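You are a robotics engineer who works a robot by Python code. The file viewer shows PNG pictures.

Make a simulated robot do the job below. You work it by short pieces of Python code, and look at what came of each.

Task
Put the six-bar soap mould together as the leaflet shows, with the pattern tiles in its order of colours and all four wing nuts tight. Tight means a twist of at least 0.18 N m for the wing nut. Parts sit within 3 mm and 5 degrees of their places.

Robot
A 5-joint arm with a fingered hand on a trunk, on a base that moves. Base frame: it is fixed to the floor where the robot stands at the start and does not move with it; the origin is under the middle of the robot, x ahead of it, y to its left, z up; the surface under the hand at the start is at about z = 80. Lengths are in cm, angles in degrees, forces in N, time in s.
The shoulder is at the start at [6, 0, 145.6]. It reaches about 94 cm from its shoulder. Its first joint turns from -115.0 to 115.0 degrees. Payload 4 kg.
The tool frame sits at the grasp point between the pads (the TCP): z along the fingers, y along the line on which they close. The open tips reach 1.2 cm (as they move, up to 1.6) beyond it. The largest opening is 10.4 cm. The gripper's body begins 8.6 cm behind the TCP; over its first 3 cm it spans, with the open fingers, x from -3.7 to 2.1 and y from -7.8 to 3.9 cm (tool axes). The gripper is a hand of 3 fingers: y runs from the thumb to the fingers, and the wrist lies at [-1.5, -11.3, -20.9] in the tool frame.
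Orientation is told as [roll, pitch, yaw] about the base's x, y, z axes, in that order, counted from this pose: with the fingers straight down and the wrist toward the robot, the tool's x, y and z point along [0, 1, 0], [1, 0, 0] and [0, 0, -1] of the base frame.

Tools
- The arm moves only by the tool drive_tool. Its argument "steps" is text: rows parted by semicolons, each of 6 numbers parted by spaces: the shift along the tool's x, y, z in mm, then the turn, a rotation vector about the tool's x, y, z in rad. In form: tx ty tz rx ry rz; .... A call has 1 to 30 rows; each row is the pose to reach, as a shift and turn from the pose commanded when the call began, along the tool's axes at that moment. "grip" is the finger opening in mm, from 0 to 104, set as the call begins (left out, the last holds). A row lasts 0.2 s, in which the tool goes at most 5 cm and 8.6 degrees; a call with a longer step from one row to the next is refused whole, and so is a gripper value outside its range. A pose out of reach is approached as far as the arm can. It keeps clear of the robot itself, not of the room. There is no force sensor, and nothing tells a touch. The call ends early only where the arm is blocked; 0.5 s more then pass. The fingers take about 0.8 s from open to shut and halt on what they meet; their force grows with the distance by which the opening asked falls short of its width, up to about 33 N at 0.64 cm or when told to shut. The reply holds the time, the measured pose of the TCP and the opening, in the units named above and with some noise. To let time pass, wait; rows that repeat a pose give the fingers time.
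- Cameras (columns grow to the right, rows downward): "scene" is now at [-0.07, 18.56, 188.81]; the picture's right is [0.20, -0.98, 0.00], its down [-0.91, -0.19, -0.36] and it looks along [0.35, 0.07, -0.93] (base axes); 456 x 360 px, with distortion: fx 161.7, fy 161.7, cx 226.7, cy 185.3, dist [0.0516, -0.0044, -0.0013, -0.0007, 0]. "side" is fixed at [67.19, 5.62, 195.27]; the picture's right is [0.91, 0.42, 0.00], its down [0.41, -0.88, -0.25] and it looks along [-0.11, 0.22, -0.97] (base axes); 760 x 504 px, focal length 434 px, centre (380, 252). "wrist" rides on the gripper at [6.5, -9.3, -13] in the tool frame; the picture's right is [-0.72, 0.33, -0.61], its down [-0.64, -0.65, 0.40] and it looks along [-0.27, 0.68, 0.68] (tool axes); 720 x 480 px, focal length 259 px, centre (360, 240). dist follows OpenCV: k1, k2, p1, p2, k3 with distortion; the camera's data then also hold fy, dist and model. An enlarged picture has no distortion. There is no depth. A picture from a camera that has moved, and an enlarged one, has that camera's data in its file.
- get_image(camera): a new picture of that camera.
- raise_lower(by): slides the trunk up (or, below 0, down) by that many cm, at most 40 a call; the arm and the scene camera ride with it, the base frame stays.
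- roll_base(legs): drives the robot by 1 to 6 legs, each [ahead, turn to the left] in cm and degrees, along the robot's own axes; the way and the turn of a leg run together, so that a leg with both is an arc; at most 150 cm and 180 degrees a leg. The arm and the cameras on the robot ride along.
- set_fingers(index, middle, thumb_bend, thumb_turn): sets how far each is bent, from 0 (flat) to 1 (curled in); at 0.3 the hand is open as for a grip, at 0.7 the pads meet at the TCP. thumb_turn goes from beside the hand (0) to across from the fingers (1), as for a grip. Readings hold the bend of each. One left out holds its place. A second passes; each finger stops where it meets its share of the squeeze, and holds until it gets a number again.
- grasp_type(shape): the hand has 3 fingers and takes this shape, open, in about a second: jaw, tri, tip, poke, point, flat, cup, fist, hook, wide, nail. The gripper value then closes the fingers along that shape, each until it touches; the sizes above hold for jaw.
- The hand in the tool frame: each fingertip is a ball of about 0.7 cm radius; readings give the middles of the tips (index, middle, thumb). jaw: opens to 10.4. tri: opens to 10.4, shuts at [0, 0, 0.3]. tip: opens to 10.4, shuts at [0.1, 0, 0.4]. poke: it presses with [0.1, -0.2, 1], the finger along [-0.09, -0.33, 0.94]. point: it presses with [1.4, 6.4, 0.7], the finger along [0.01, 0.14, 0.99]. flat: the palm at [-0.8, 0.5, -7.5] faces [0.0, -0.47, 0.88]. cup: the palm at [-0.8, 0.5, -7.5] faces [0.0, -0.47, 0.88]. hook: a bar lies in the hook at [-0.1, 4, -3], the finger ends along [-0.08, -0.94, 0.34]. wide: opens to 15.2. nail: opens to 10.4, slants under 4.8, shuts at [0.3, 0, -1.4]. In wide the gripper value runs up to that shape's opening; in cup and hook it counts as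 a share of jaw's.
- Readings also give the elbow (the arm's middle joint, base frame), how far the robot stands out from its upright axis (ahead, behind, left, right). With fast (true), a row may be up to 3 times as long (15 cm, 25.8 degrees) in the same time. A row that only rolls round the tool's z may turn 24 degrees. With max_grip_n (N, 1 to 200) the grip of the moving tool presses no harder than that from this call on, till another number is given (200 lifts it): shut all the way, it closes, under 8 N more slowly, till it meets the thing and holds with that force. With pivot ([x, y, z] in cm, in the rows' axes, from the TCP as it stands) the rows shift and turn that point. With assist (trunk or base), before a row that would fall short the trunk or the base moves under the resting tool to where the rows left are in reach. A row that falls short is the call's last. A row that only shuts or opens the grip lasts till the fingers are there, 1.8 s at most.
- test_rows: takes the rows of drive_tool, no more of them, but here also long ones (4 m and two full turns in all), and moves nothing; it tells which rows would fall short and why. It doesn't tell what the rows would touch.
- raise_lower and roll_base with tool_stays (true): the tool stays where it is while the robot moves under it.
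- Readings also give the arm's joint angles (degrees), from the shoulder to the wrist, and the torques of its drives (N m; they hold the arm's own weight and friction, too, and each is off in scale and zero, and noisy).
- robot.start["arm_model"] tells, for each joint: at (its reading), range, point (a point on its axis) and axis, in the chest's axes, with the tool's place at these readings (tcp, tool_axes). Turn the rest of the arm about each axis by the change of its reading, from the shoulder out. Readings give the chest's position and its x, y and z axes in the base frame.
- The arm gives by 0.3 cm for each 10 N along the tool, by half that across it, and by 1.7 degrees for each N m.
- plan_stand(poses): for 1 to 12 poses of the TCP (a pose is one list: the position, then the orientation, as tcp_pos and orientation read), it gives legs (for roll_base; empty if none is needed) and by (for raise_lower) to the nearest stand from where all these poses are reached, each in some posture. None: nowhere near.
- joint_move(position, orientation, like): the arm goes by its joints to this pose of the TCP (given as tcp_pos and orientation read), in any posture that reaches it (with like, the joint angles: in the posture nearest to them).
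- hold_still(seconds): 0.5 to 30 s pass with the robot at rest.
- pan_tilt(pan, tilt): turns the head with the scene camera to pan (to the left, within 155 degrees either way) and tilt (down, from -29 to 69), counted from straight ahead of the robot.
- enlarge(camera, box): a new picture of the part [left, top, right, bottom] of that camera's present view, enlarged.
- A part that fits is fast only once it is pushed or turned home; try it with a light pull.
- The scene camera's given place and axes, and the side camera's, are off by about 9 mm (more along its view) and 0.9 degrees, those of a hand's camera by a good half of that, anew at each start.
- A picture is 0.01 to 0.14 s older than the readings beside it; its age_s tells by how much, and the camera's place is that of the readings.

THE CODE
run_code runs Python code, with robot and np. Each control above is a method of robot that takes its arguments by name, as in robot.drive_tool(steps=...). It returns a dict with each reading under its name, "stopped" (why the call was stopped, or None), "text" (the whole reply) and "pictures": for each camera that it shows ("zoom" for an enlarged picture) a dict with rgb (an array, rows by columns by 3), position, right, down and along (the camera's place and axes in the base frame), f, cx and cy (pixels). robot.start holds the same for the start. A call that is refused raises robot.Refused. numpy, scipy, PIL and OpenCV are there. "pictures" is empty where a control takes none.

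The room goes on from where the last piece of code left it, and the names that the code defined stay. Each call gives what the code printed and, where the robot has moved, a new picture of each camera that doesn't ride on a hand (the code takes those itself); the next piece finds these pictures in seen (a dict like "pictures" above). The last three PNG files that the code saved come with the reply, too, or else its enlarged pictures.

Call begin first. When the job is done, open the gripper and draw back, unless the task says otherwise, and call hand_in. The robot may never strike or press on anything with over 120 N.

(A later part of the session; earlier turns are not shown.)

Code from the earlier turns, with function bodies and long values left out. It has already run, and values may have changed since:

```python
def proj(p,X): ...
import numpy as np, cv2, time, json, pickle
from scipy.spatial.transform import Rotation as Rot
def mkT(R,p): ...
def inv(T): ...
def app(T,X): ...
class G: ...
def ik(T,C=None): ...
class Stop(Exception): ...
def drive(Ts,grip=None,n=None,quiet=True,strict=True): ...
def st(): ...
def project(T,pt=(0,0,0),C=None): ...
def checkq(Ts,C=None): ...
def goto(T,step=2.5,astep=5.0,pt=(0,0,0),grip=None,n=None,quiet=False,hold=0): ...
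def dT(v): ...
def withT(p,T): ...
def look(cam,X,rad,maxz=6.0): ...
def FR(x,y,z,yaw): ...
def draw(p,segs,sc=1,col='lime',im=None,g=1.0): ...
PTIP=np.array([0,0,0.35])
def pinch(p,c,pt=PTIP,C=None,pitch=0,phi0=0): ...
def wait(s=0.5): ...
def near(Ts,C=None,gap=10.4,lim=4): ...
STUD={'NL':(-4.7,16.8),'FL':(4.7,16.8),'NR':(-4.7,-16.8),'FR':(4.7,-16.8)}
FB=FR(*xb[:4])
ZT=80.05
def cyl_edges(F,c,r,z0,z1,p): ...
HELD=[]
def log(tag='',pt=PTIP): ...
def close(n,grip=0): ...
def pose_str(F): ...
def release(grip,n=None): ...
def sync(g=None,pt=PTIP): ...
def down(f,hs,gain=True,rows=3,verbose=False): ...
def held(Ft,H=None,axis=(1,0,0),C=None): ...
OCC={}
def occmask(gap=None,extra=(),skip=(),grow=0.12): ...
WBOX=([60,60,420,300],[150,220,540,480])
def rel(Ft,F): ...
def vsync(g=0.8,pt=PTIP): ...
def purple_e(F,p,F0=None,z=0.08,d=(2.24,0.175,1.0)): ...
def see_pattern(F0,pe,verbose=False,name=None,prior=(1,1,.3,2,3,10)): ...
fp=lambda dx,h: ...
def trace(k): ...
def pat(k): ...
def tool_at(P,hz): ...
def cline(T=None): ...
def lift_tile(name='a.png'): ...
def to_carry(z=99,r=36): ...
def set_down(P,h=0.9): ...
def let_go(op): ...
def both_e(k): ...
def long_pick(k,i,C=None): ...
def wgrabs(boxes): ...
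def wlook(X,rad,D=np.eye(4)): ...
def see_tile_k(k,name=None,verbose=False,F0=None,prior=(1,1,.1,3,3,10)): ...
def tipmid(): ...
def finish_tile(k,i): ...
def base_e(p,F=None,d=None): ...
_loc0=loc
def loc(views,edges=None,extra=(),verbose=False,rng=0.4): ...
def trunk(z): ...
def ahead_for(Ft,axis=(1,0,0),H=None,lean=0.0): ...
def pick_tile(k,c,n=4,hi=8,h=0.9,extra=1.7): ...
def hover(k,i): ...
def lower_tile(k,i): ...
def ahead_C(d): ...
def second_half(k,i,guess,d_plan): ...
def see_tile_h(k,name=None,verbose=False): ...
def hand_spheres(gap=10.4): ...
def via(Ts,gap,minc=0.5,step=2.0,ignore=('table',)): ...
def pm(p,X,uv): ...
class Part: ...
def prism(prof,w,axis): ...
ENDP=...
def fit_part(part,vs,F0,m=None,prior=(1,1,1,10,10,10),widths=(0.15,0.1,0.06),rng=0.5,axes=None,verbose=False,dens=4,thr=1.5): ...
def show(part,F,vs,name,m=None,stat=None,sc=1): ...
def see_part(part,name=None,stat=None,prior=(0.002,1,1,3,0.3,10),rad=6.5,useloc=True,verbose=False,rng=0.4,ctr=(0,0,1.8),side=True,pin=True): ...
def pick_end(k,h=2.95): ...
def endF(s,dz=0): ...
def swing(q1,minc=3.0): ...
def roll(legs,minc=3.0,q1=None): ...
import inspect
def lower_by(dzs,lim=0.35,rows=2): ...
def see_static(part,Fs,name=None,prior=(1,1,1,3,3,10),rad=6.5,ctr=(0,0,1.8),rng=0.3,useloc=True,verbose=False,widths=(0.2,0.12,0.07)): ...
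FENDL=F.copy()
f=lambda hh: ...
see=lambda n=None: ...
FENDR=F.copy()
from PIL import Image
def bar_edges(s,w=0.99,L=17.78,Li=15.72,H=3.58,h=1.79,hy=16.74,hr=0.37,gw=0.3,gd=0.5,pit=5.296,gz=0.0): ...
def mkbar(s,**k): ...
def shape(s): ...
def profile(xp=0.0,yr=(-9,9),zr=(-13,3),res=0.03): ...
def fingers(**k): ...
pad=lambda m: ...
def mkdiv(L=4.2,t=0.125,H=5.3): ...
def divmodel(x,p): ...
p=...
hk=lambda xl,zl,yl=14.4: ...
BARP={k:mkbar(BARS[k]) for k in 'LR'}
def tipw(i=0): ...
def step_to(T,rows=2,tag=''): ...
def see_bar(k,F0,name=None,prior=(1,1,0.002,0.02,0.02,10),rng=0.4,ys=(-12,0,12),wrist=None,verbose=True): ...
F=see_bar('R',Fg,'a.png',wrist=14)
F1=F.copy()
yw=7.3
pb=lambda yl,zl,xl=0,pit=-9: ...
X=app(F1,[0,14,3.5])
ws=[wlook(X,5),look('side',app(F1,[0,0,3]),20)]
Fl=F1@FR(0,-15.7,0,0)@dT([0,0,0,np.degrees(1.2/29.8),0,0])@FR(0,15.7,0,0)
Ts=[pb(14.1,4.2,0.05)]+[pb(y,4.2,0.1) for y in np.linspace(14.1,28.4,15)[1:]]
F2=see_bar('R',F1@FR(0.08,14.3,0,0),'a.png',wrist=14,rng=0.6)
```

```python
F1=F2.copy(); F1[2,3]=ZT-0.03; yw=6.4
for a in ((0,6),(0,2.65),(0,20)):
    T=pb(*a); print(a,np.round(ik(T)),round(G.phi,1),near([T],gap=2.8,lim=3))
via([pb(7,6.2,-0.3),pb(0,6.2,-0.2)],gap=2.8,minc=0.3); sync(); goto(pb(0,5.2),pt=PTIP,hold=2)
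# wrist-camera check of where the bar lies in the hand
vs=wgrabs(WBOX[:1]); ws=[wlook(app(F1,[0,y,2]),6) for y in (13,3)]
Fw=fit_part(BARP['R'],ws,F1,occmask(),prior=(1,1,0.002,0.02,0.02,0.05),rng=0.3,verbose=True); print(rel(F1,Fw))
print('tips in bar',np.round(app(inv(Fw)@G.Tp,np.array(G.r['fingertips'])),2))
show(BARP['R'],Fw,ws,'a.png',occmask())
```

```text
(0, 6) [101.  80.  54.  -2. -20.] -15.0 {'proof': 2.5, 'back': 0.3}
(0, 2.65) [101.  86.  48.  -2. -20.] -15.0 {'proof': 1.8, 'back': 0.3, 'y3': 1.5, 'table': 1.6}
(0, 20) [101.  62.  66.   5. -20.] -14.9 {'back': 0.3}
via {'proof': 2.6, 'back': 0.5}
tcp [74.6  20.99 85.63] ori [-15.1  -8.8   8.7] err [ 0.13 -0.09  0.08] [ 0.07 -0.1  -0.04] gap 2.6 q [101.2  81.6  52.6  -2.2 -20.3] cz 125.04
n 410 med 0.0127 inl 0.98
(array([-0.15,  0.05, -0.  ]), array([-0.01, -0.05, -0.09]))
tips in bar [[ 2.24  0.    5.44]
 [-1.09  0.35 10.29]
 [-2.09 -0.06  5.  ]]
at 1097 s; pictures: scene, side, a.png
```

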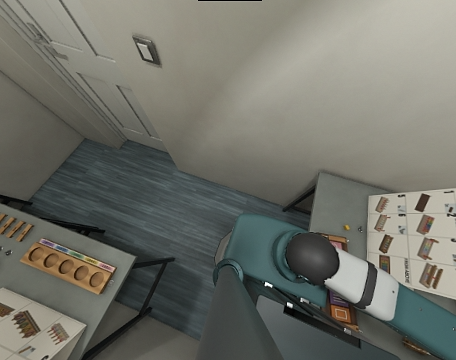

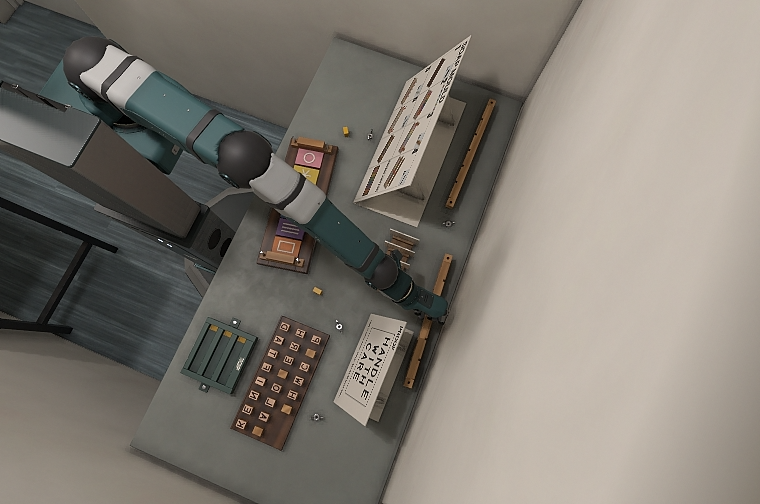

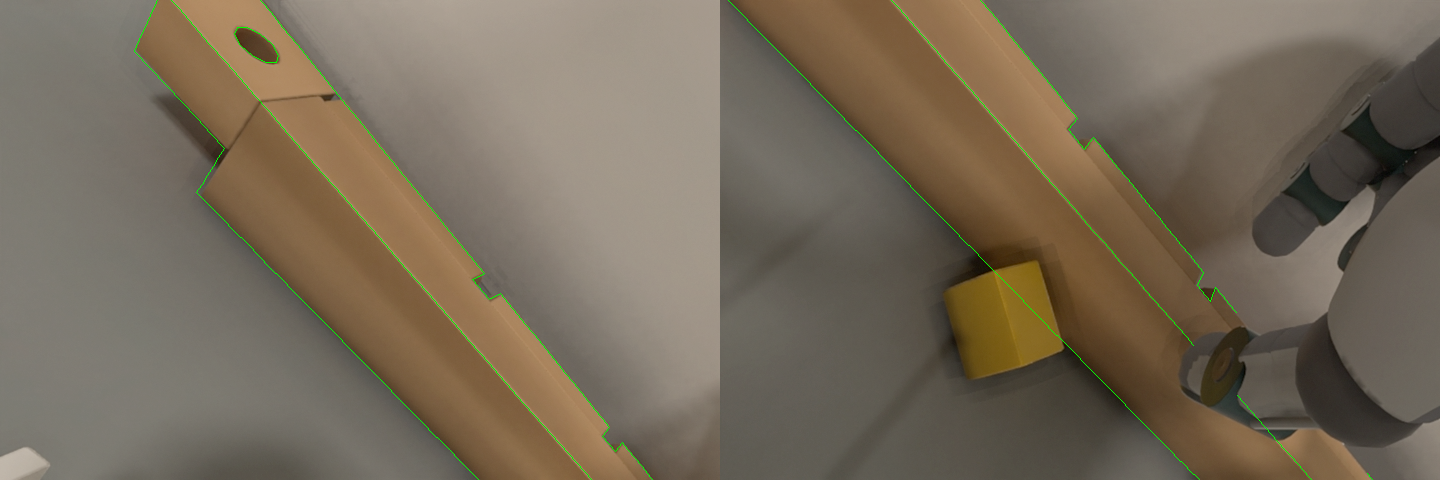

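```python
down(lambda z:pb(0,z,-0.05),[4.2,3.3,2.6],gain=False); log('at')
close(10); log('closed'); G.H=inv(G.T)@F1
goto(pb(0,3.8,-0.05),step=0.3,pt=PTIP,hold=3); log('lifted')
def see_hb(k,name=None,useloc=False,rng=0.4,prior=(1,1,1,5,3,5),wy=(14,6,-12),sy=(-13,13),verbose=False,stat=None,H=None):
    P=BARP[k]; vs=wgrabs(WBOX if useloc else WBOX[:1]); F0=G.Tp@(G.H if H is None else H)
    D=loc(vs,edges=stat,extra=P.occ(F0),verbose=verbose) if useloc else np.eye(4); G.Tv=D@G.Tp; F0=D@F0
    ws=[wlook(app(F0,[0,y,2]),5.5,D) for y in wy]; ss=[look('side',app(F0,[0,y,2]),7) for y in sy]; m=occmask()
    F=fit_part(P,ws+ss,F0,m,prior=prior,rng=rng,widths=(0.4,0.25,0.15,0.1,0.06),verbose=verbose)
    G.H=inv(G.Tv)@F; G.ws=ws; G.ss=ss
    if name:
        stt=(lambda p:[s for c in STUD.values() for s in cyl_edges(FB,c,0.295,2.1,4.85,p)]) if useloc else (lambda p:[])
        im=lambda p: np.array(draw(p,stt(p),col='cyan',im=draw(p,P.vis(F,p,m))))[:480,:720]
        Image.fromarray(np.vstack([np.hstack([im(ws[0]),im(ws[-1])]),np.hstack([im(ss[-1]),im(ss[0])])])).save(name)
    return F
F=see_hb('R','a.png',verbose=True); print(rel(F1,F),pose_str(G.H))
```

```text
at pt [74.48 20.92 82.7 ] err [-0.01 -0.07  0.08] [ 0.05 -0.1  -0.04] gap 2.6 tq [ -1.18 -18.61  -5.26  -0.67   0.03] tips [-0.02  2.15  0.52 -0.91 -0.39 -4.72  0.03 -2.2   0.28]
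closed pt [74.48 20.93 82.7 ] err [-0.01 -0.06  0.08] [ 0.05 -0.1  -0.04] gap 1.14 tq [ -1.15 -17.72  -5.78  -0.56   0.11] tips [ 0.1   1.34  0.53 -0.9  -0.36 -5.61 -0.06 -1.7   0.23]
tcp [74.4  21.09 84.25] ori [-15.1  -8.8   8.7] err [-0.02  0.02  0.1 ] [ 0.06 -0.1  -0.04] gap 1.13 q [101.3  83.5  51.3  -2.8 -20.3] cz 125.04
lifted pt [74.46 21.01 83.92] err [-0.02  0.02  0.1 ] [ 0.06 -0.1  -0.04] gap 1.13 tq [ -1.54 -19.16  -5.78  -0.75   0.21] tips [ 0.1   1.34  0.53 -0.93 -0.26 -5.82 -0.06 -1.7   0.23]
n 1143 med 0.0132 inl 0.94
(array([-0.26,  0.09,  1.01]), array([ 0.03, -1.33,  0.29])) pos [ 0.81 -0.45  3.  ] rpy [-165.3   -7.6   89.9]
at 1102 s; pictures: scene, side, a.png
```

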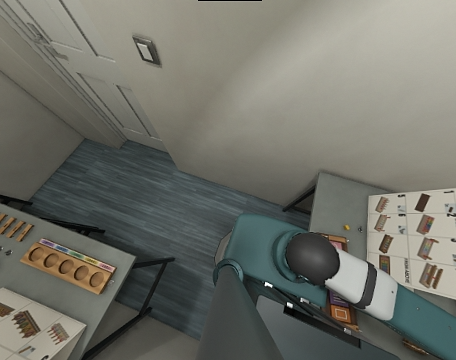

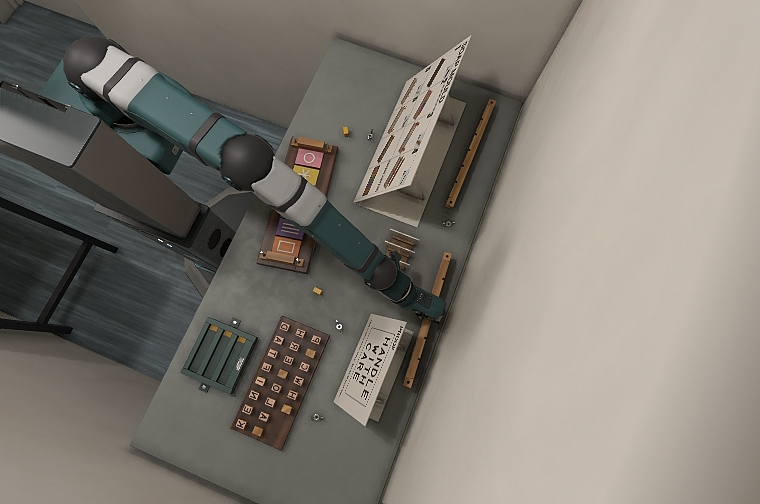

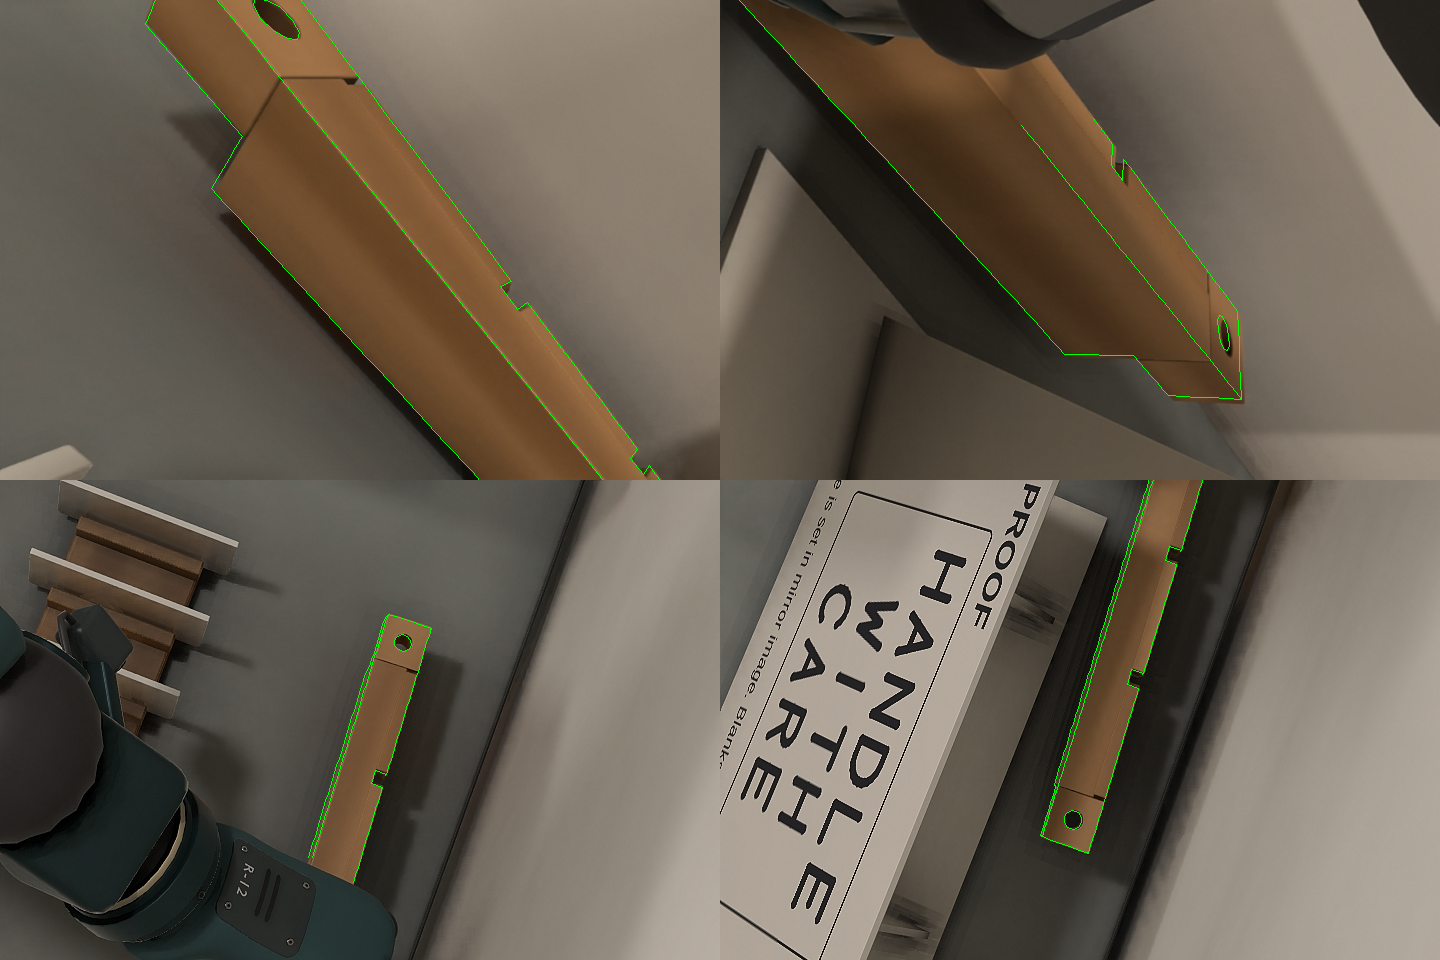

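```python
def held_spheres():
    HELD[:]=[(app(G.H,[0,y,z]),1.15) for y in np.linspace(-16.8,16.8,15) for z in ((1.0,2.6) if abs(y)<16 else (2.6,))]
def polar(T,daz=0,dr=0,dz=0,C=None):
    C=G.C if C is None else C; S=app(C,[6,0,0]); T=T.copy(); q=ik(project(T,PTIP,C),C); az=np.radians(np.degrees(np.arctan2(C[1,0],C[0,0]))-q[0])
    T[:3,3]+=np.array([np.cos(az)*dr,np.sin(az)*dr,dz])
    return FR(S[0],S[1],0,daz)@FR(-S[0],-S[1],0,0)@T
def ease(n): 
    t=np.linspace(0,1,n+1)[1:]; return t*t*(3-2*t)
def pmove(daz=0,dr=0,dz=0,v=1.5,minc=1.0,gap=2.2,ignore=(),go=True):
    T0=project(G.Tc,PTIP); r=np.linalg.norm(T0[:2,3]-app(G.C,[6,0,0])[:2])
    n=int(max(abs(dr),abs(dz),abs(np.radians(daz))*r,abs(daz)*0.8)*1.5/v)+2
    Ts=[project(polar(T0,daz*t,dr*t,dz*t),PTIP) for t in ease(n)]; checkq(Ts); nr=near(Ts,gap=gap,lim=4); print('pmove',nr)
    if min([v_ for k,v_ in nr.items() if k not in ignore]+[9])<minc: raise Stop('pmove too tight')
    if go: drive(Ts+Ts[-1:])
held_spheres()
pmove(dz=3,v=0.8,ignore=('back','y3','table'))
pmove(dz=15.5,ignore=('back',))
F=see_hb('R','a.png',verbose=True); print(pose_str(F),pose_str(G.H)); st()
```

```text
pmove {'proof': 2.1, 'back': 0.5, 'y3': 0.5, 'table': 0.9}
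pmove {'proof': 2.8, 'back': 0.5, 'y3': 2.5, 'table': 3.9}
n 1115 med 0.0062 inl 0.93
pos [74.4  21.11 99.73] rpy [ 0.  -3.3  5.4] pos [ 0.76 -0.47  2.93] rpy [-165.3   -6.    91.7]
tcp [ 74.46  21.11 102.65] ori [-15.1  -8.8   8.8] err [ 0.04  0.04 -0.  ] [ 0.06 -0.1   0.06] gap 1.13 q [101.2  59.4  66.6   6.1 -20.3] cz 125.04
at 1108 s; pictures: scene, side, a.png
```

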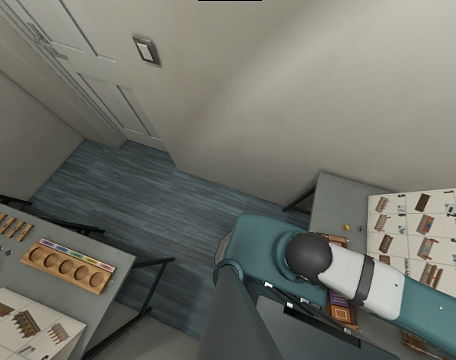

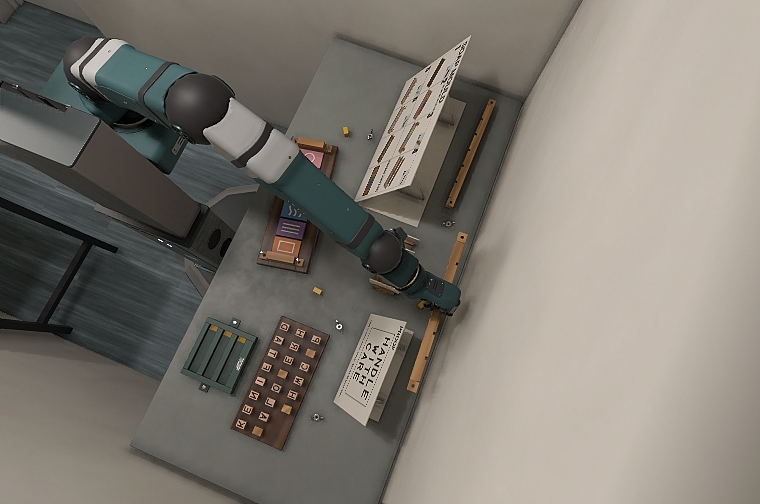

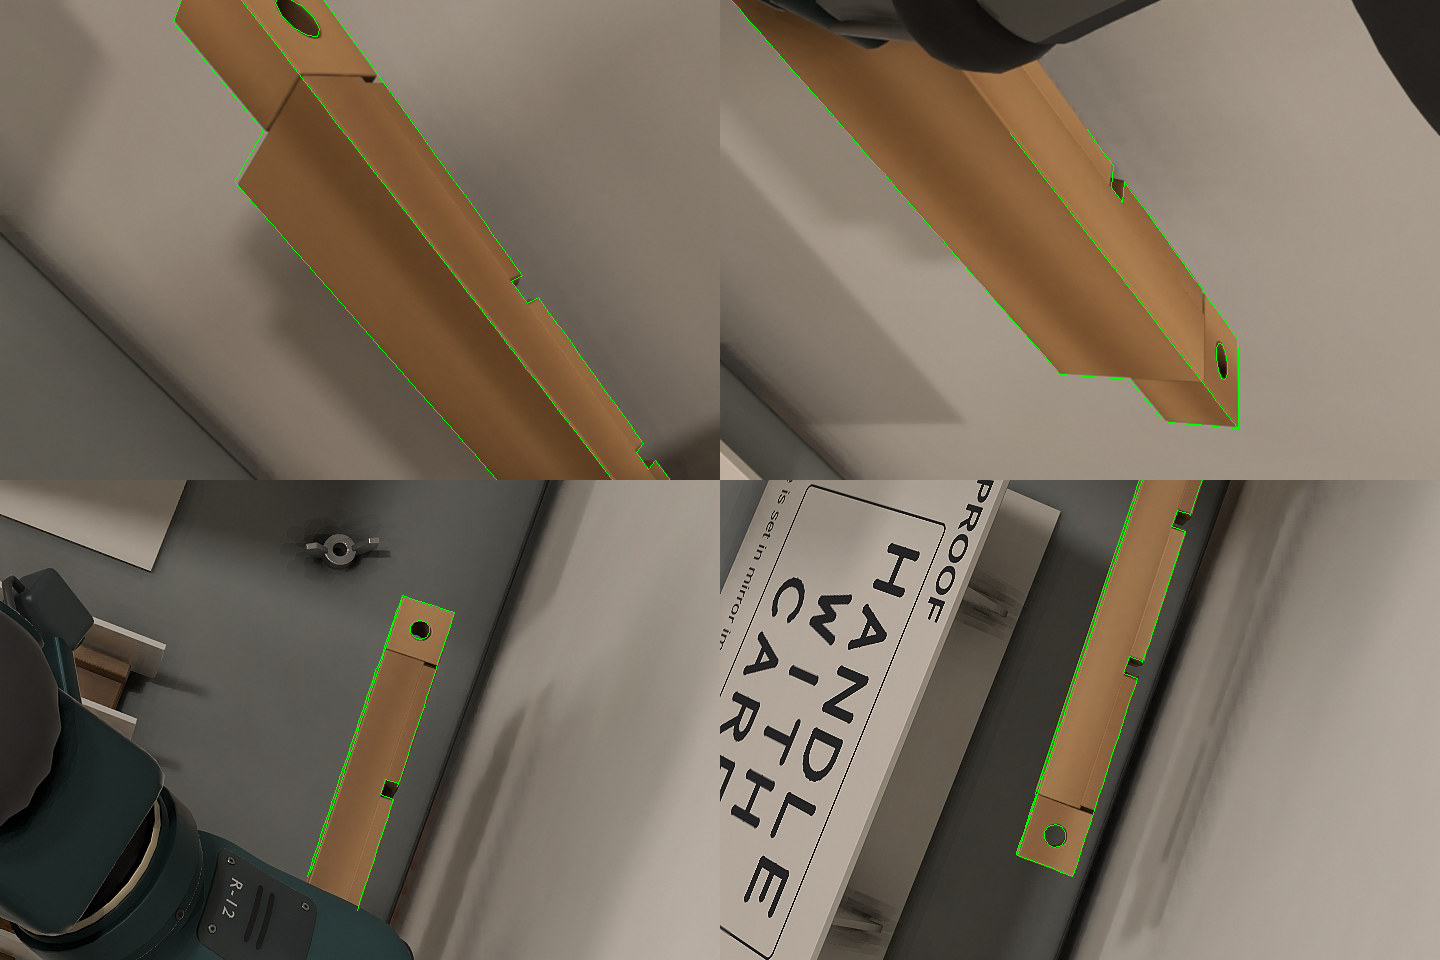

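```python
held_spheres()
pmove(daz=-1.5,dr=-8,ignore=('back',))
pmove(daz=-3,dr=-25)
F=see_hb('R',verbose=True); print(pose_str(F),pose_str(G.H),G.r['fingertips']); st()
pmove(dz=-9)
for i in range(2):
    F=see_hb('R','a.png'); print(G.r['time_s'],pose_str(F),pose_str(G.H),G.r['fingertips']); wait(2)
```

```text
pmove {'proof': 3.3, 'back': 0.8}
pmove {}
n 1178 med 0.0069 inl 0.93
pos [41.17 22.01 99.57] rpy [-0.5 -2.5  1.2] pos [ 0.89 -0.28  3.03] rpy [-165.6   -6.9   91.3] [[0.01, 1.39, 0.5], [-0.94, -0.24, -5.8], [0.03, -1.56, 0.29]]
tcp [ 41.07  22.07 102.63] ori [-15.3  -8.8   4.3] err [-0.07  0.04 -0.02] [-0.14 -0.12  0.03] gap 1.31 q [105.8  23.2 142.9 -34.2 -20.6] cz 125.04
pmove {}
1118.7 pos [41.05 21.93 90.54] rpy [-0.8 -2.7  1.2] pos [ 0.8  -0.28  3.04] rpy [-165.7   -6.7   91.4] [[0.01, 1.39, 0.5], [-0.94, -0.24, -5.8], [0.03, -1.56, 0.29]]
1120.7 pos [41.05 21.95 90.51] rpy [-0.8 -2.6  1.1] pos [ 0.8  -0.26  3.07] rpy [-165.7   -6.8   91.4] [[0.01, 1.39, 0.5], [-0.94, -0.24, -5.8], [0.03, -1.56, 0.29]]
at 1123 s; pictures: scene, side, a.png
```

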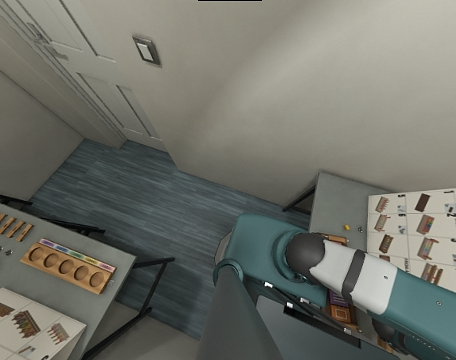

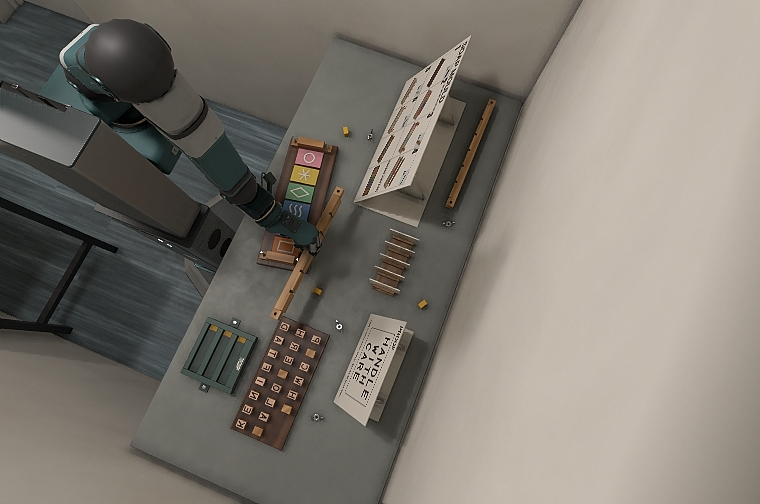

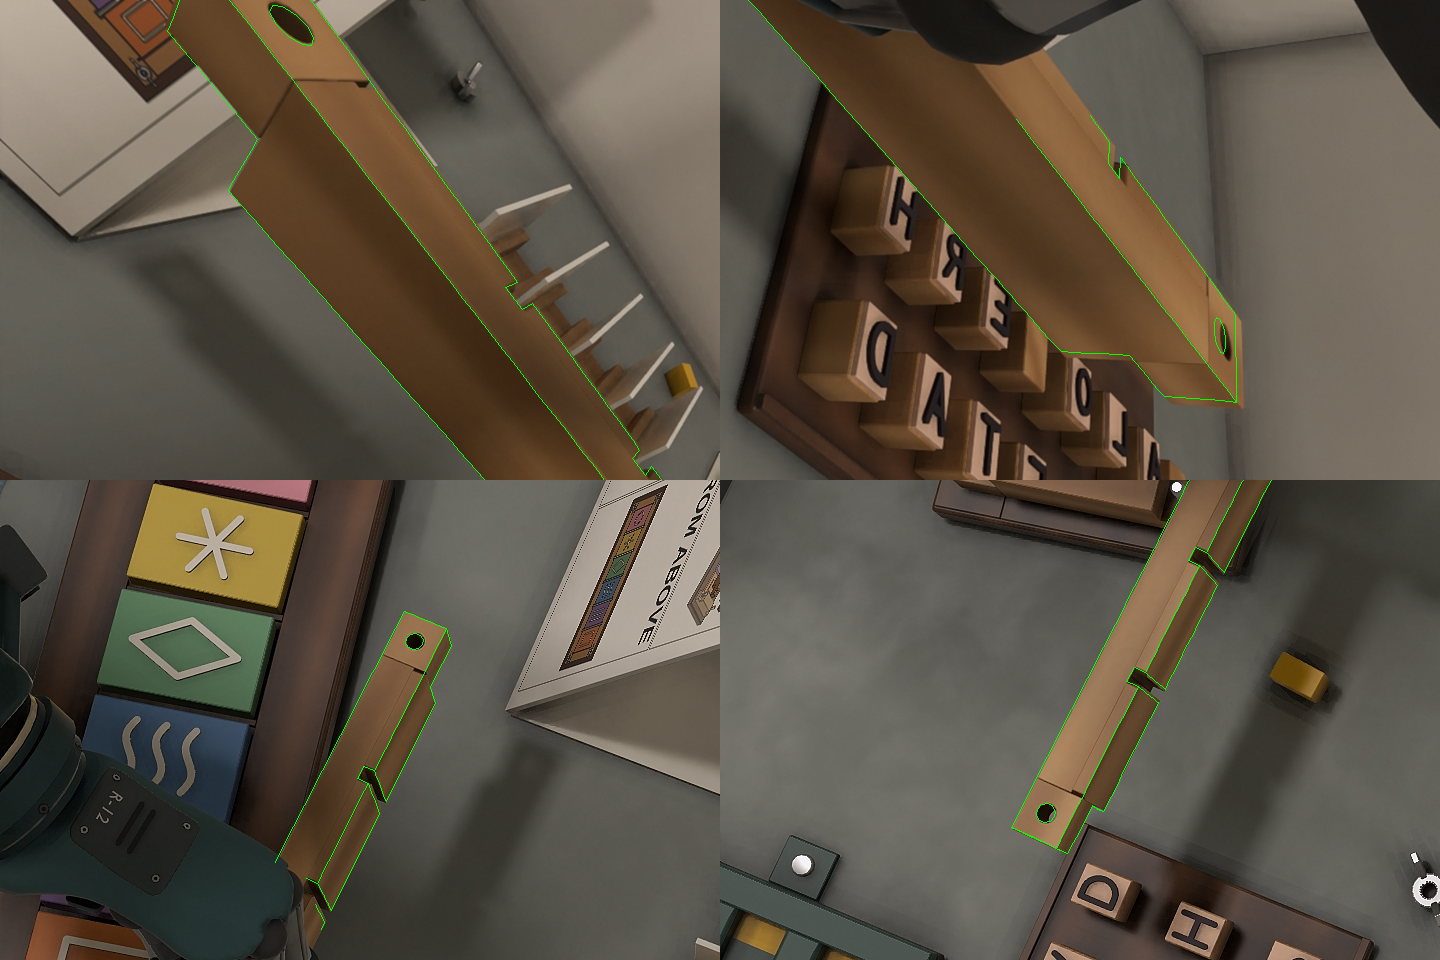

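```python
def barF(s,dz=0,dx=0,dy=0): return FB@FR((4.76 if s>0 else -4.727)+dx,dy,dz,0)
trunk(146); pmove(dr=-8,dz=-8); F=see_hb('R'); print(pose_str(F),pose_str(G.H))
d=ahead_for(barF(-1,4)); print(d); roll([[d,0]]); print(ahead_for(barF(-1,4)))
for dz in (9,4,0):
    T=held(barF(-1,dz)); print(G.lean,np.round(ik(T)),near([T],gap=2.2,lim=3))
```

```text
pmove {}
pos [ 33.27  23.7  103.55] rpy [-1.  -3.1  1.3] pos [ 0.68 -0.35  2.97] rpy [-166.    -6.3   91.5]
2.2797045395657416
legs [[2.3, 0.0]] margins {'right': 30.0, 'left': 25.8, 'table': 4.1, 't2': 27.1, 'leg': 25.2} q1 106 arm {}
base [-1.63 27.19 93.9 ]
0.0012833012905293835
0.0046349575188067305 [ 93.  90. 133. -88. -20.] {}
0.002143679489433149 [ 93.  97. 124. -86. -20.] {'studNL': 0.4, 'studNR': -0.0, 'tiles': 2.8, 'endL': 0.9, 'endR': 0.7}
0.00015066211331043298 [ 93. 103. 116. -84. -20.] {'base': -0.3, 'studNL': -1.1, 'studNR': -1.1, 'tiles': -0.0, 'endL': -1.1, 'endR': -1.1, 'table': 1.7}
at 1131 s; pictures: scene, side, 1939_zoom.png, 1940_zoom.png, 1941_zoom.png
```

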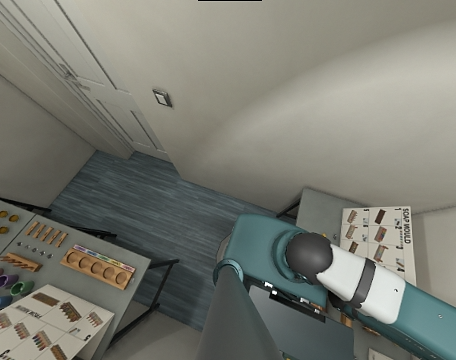

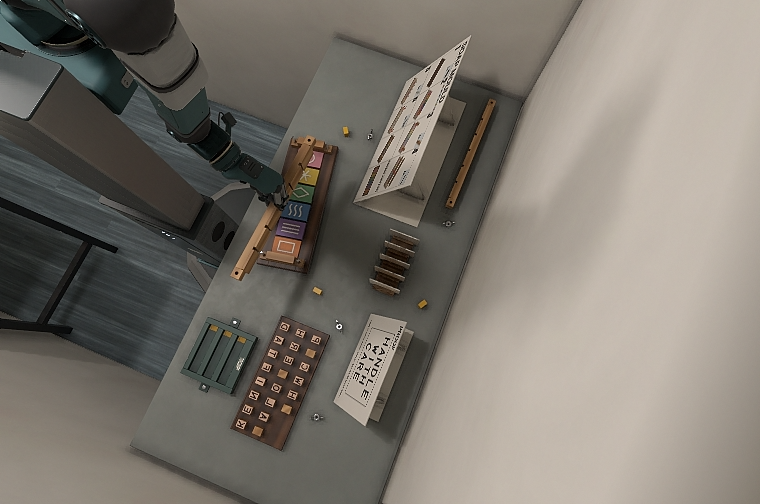

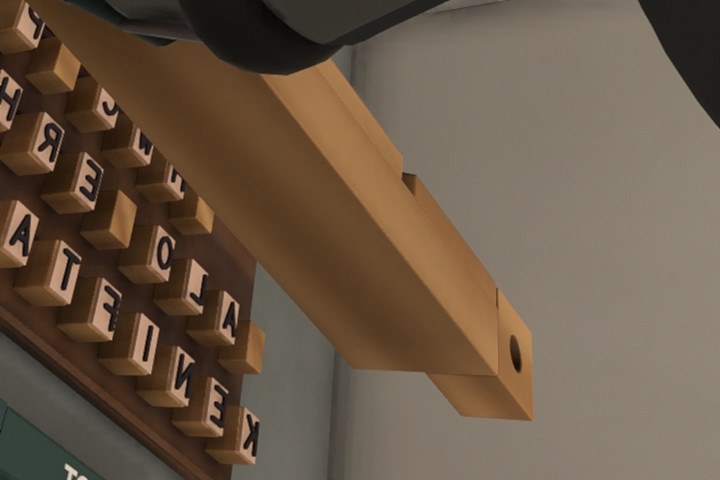

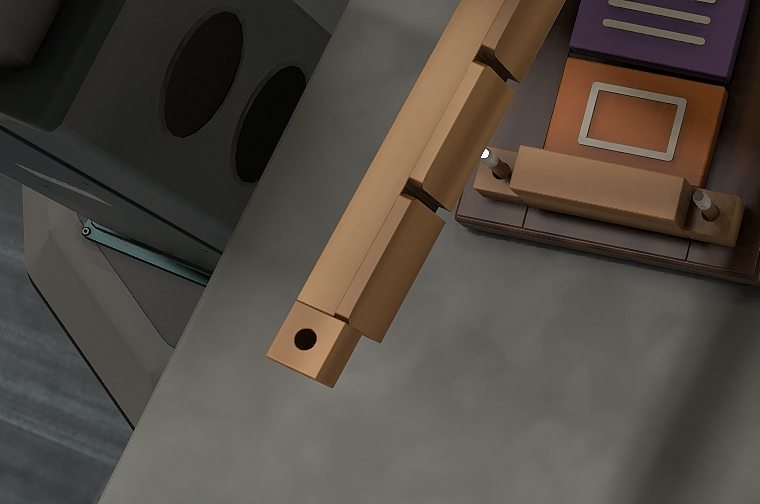

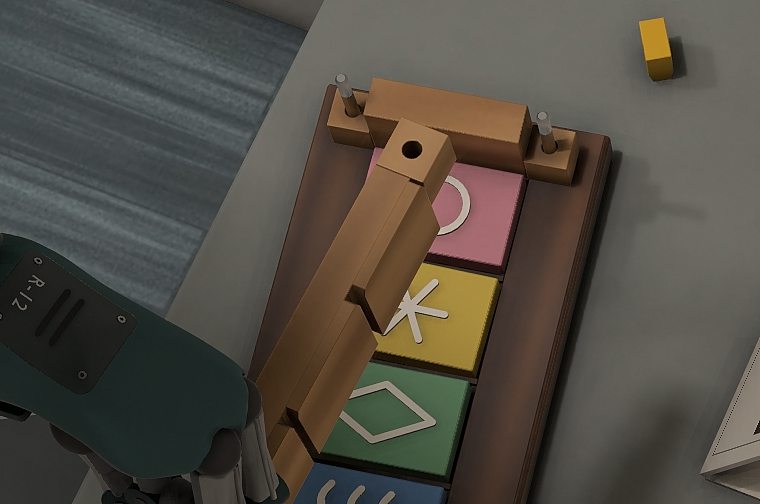

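```python
def sgoto(T,v=1.5,minc=None,gap=2.2,ignore=(),hold=1,pt=PTIP):
    A=project(G.Tc,pt); pa,pb_=app(A,pt),app(T,pt); rv=Rot.from_matrix(A[:3,:3].T@T[:3,:3]).as_rotvec()
    n=int(max(np.linalg.norm(pb_-pa),np.degrees(np.linalg.norm(rv))*0.7)*1.5/v)+2; Ts=[]
    for t in ease(n):
        R=A[:3,:3]@Rot.from_rotvec(rv*t).as_matrix(); Ts.append(project(mkT(R,pa+(pb_-pa)*t-R@pt),pt))
    checkq(Ts)
    if minc is not None:
        nr=near(Ts,gap=gap,lim=3); print('sgoto',nr)
        if min([v_ for k,v_ in nr.items() if k not in ignore]+[9])<minc: raise Stop('sgoto too tight')
    drive(Ts+Ts[-1:]*hold)
held_spheres()
sgoto(held(barF(-1,10)),minc=1); sgoto(held(barF(-1,6.2)),minc=0.5); sync()
F=see_hb('R','a.png',verbose=True); print(rel(barF(-1),F),pose_str(G.H))
m=occmask(); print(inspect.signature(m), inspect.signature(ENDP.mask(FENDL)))
p=G.ws[0]; print(m(p,np.array([app(FB,[0,10,2]),app(FB,[0,10,0])])))
```

```text
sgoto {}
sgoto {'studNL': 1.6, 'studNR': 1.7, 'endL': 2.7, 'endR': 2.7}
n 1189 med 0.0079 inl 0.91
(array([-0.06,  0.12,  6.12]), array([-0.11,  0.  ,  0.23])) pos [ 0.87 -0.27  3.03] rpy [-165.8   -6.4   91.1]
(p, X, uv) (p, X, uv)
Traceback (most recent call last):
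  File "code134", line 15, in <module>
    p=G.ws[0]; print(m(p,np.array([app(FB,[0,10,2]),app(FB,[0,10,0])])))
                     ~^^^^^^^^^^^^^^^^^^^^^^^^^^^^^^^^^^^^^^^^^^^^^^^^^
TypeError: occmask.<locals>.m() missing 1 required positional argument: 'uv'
at 1136 s; pictures: scene, side, a.png
```

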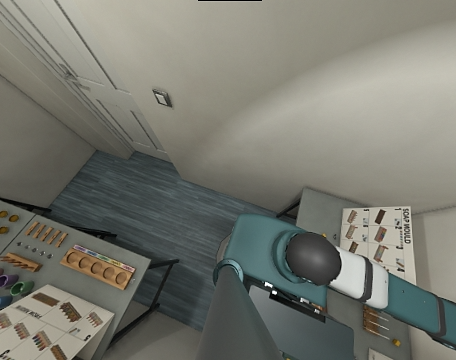

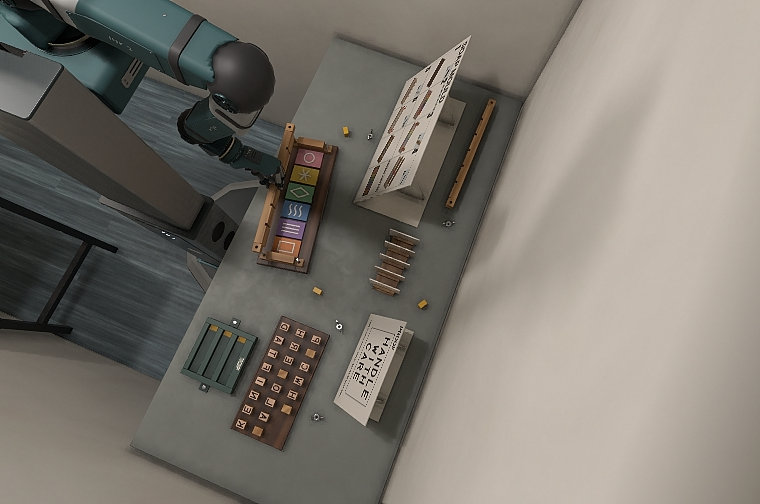

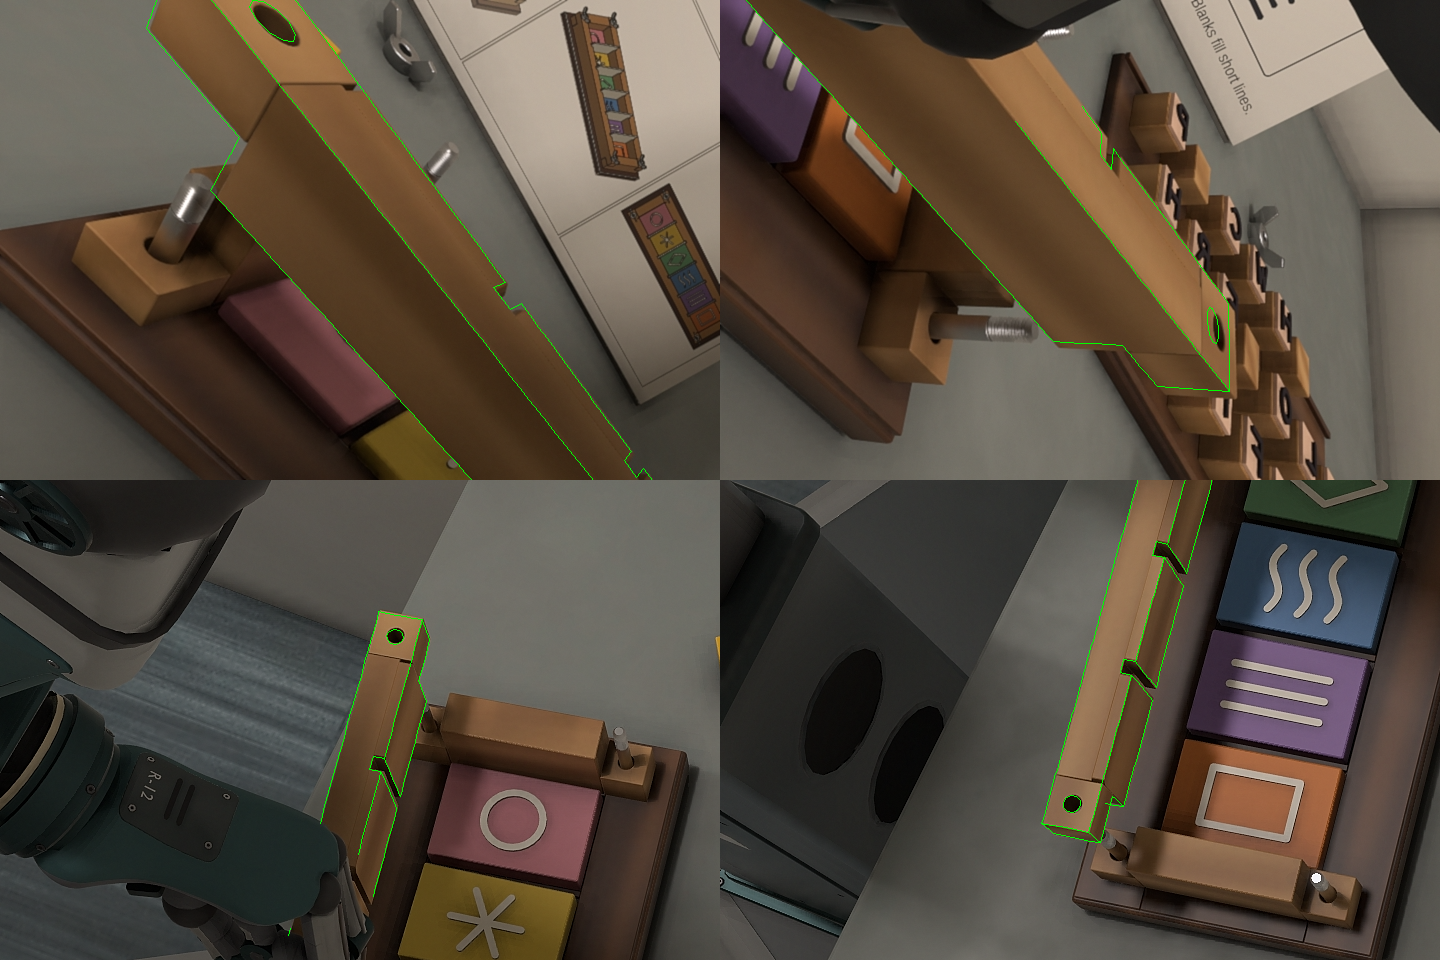

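```python
STATIC={'endL':(ENDP,FENDL),'endR':(ENDP,FENDR)}
def add_static(k,P,F):
    STATIC[k]=(P,F)
    for j in [j for j in OCC if j.startswith(k)]: OCC.pop(j)
    for i,b in enumerate(P.occ(F)): OCC['%s%d'%(k,i)]=b
def vis_segs(S,p,m,ds=0.4):
    out=[]
    for A,B in S:
        A,B=np.array(A,float),np.array(B,float); n=max(1,int(np.linalg.norm(B-A)/ds)); t=np.linspace(0,1,n+1); P=A+np.outer(t,B-A); M=(P[:-1]+P[1:])/2
        zz=(M-p['position'])@np.array(p['along']); uv=proj(p,M); h,w=p['rgb'].shape[:2]
        ok=(zz>2)&(uv[:,0]>-20)&(uv[:,0]<w+20)&(uv[:,1]>-20)&(uv[:,1]<h+20)
        if not ok.any(): continue
        ok&=m(p,M,uv); i=0
        while i<n:
            if ok[i]:
                j=i
                while j+1<n and ok[j+1]: j+=1
                out.append((P[i],P[j+1])); i=j+1
            else: i+=1
    return out
def stat_edges(p,extra=()):
    S=vis_segs(base_e(p),p,occmask(extra=extra))
    for k,(P,F) in STATIC.items():
        mk=occmask(extra=extra,skip=[j for j in OCC if j.startswith(k)]); ms=P.mask(F)
        S+=vis_segs([(app(F,a),app(F,b)) for a,b in P.E],p,lambda p,X,uv: mk(p,X,uv)&ms(p,X,uv))
    return S
def loc2(vs,extra=(),verbose=False,rng=0.3):
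    S={id(p):stat_edges(p,extra) for p in vs}; keep=dict(OCC); OCC.clear(); G.S=S
    try: return _loc0(vs,lambda p:S[id(p)],(),verbose,rng)
    finally: OCC.update(keep)
def see_hb2(k,s,name=None,verbose=False,prior=(1,1,1,5,3,5),rng=0.25):
    P=BARP[k]; v0=wgrabs(WBOX[:1]); F0=G.Tp@G.H; xs=4.76 if s>0 else -4.727
    zc=lambda y: (app(F0,[0,y,2.2])+app(FB,[xs,y,2.5]))/2
    vs=[wlook(zc(15.5),4.5),wlook(zc(4),7),wlook(zc(-14),4.5)]
    D=loc2(vs,P.occ(F0),verbose); S=[G.S[id(p)] for p in vs]; G.Tv=D@G.Tp; F0=D@F0; ws=[withT(p,D@G.Tcam) for p in vs]
    ss=[look('side',zc(y),6.5) for y in (-13,13)]; m=occmask()
    F=fit_part(P,ws+ss,F0,m,prior=prior,rng=rng,widths=(0.25,0.15,0.1,0.06),verbose=verbose); G.H=inv(G.Tv)@F; G.ws=ws; G.ss=ss
    if name:
        im=lambda p,S_: np.array(draw(p,S_,col='cyan',im=draw(p,P.vis(F,p,m))))[:480,:720]
        Image.fromarray(np.vstack([np.hstack([im(ws[0],S[0]),im(ws[2],S[2])]),np.hstack([im(p,stat_edges(p,P.occ(F))) for p in ss[::-1]])])).save(name)
    o={}
    for e,nm in ((1,'L'),(-1,'R')):
        c=STUD[('F' if s>0 else 'N')+nm]; o[nm]=np.round(app(inv(FB)@F,[0,e*16.74,1.79])-[c[0],c[1],1.79],2)
    print('  holes',o,'rot',rel(barF(s),F)[1]); G.holes=o
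    return F
F=see_hb2('R',-1,'a.png',verbose=True); print(pose_str(G.H),rel(G.Tp,G.Tv))
```

```text
n 205 med 0.0115 inl 0.96
n 1188 med 0.0103 inl 0.91
  holes {'L': array([-0.07,  0.1 ,  6.26]), 'R': array([0.08, 0.1 , 6.31])} rot [-0.09 -0.15  0.25]
pos [ 0.75 -0.35  2.94] rpy [-165.9   -6.1   91.2] (array([ 0.05,  0.17, -0.06]), array([ 0.15,  0.09, -0.12]))
at 1136 s; pictures: a.png
```

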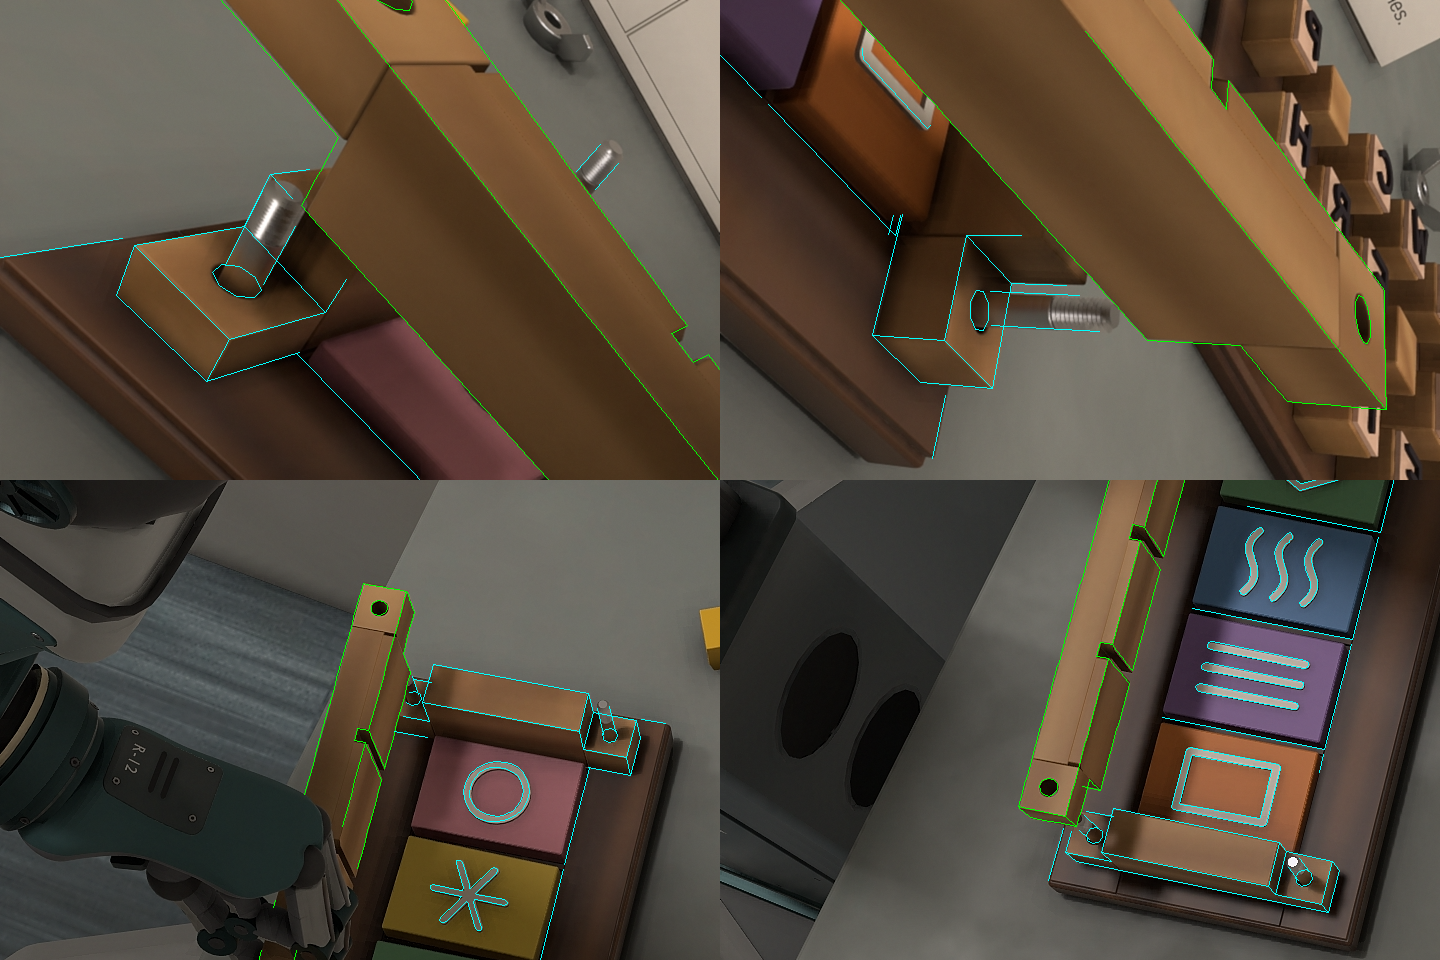

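```python
def servo_bar(k,s,dz,it=6,tol=0.055,g=0.7,name='a.png',dx=0.0):
    for i in range(it):
        F=see_hb2(k,s,name); h=G.holes
        e=max(abs(h['L'][0]-dx),abs(h['R'][0]-dx),abs(h['L'][1]+h['R'][1])/2)
        if e<tol and abs((h['L'][2]+h['R'][2])/2-dz)<0.15: return True
        if i==it-1: return False
        vsync(g); T=held(barF(s,dz,dx)); sgoto(T,v=0.8,hold=3)
ok=servo_bar('R',-1,3.6); print(ok,G.lean)
```

```text
holes {'L': array([-0.07,  0.1 ,  6.26]), 'R': array([0.08, 0.1 , 6.31])} rot [-0.09 -0.15  0.25]
  holes {'L': array([-0.09,  0.04,  3.49]), 'R': array([0.01, 0.04, 3.6 ])} rot [-0.18  0.14  0.17]
  holes {'L': array([-0.01, -0.04,  3.54]), 'R': array([ 0.03, -0.05,  3.65])} rot [-0.18  0.18  0.05]
True -0.1501711079444096
at 1139 s; pictures: scene, side, a.png
```

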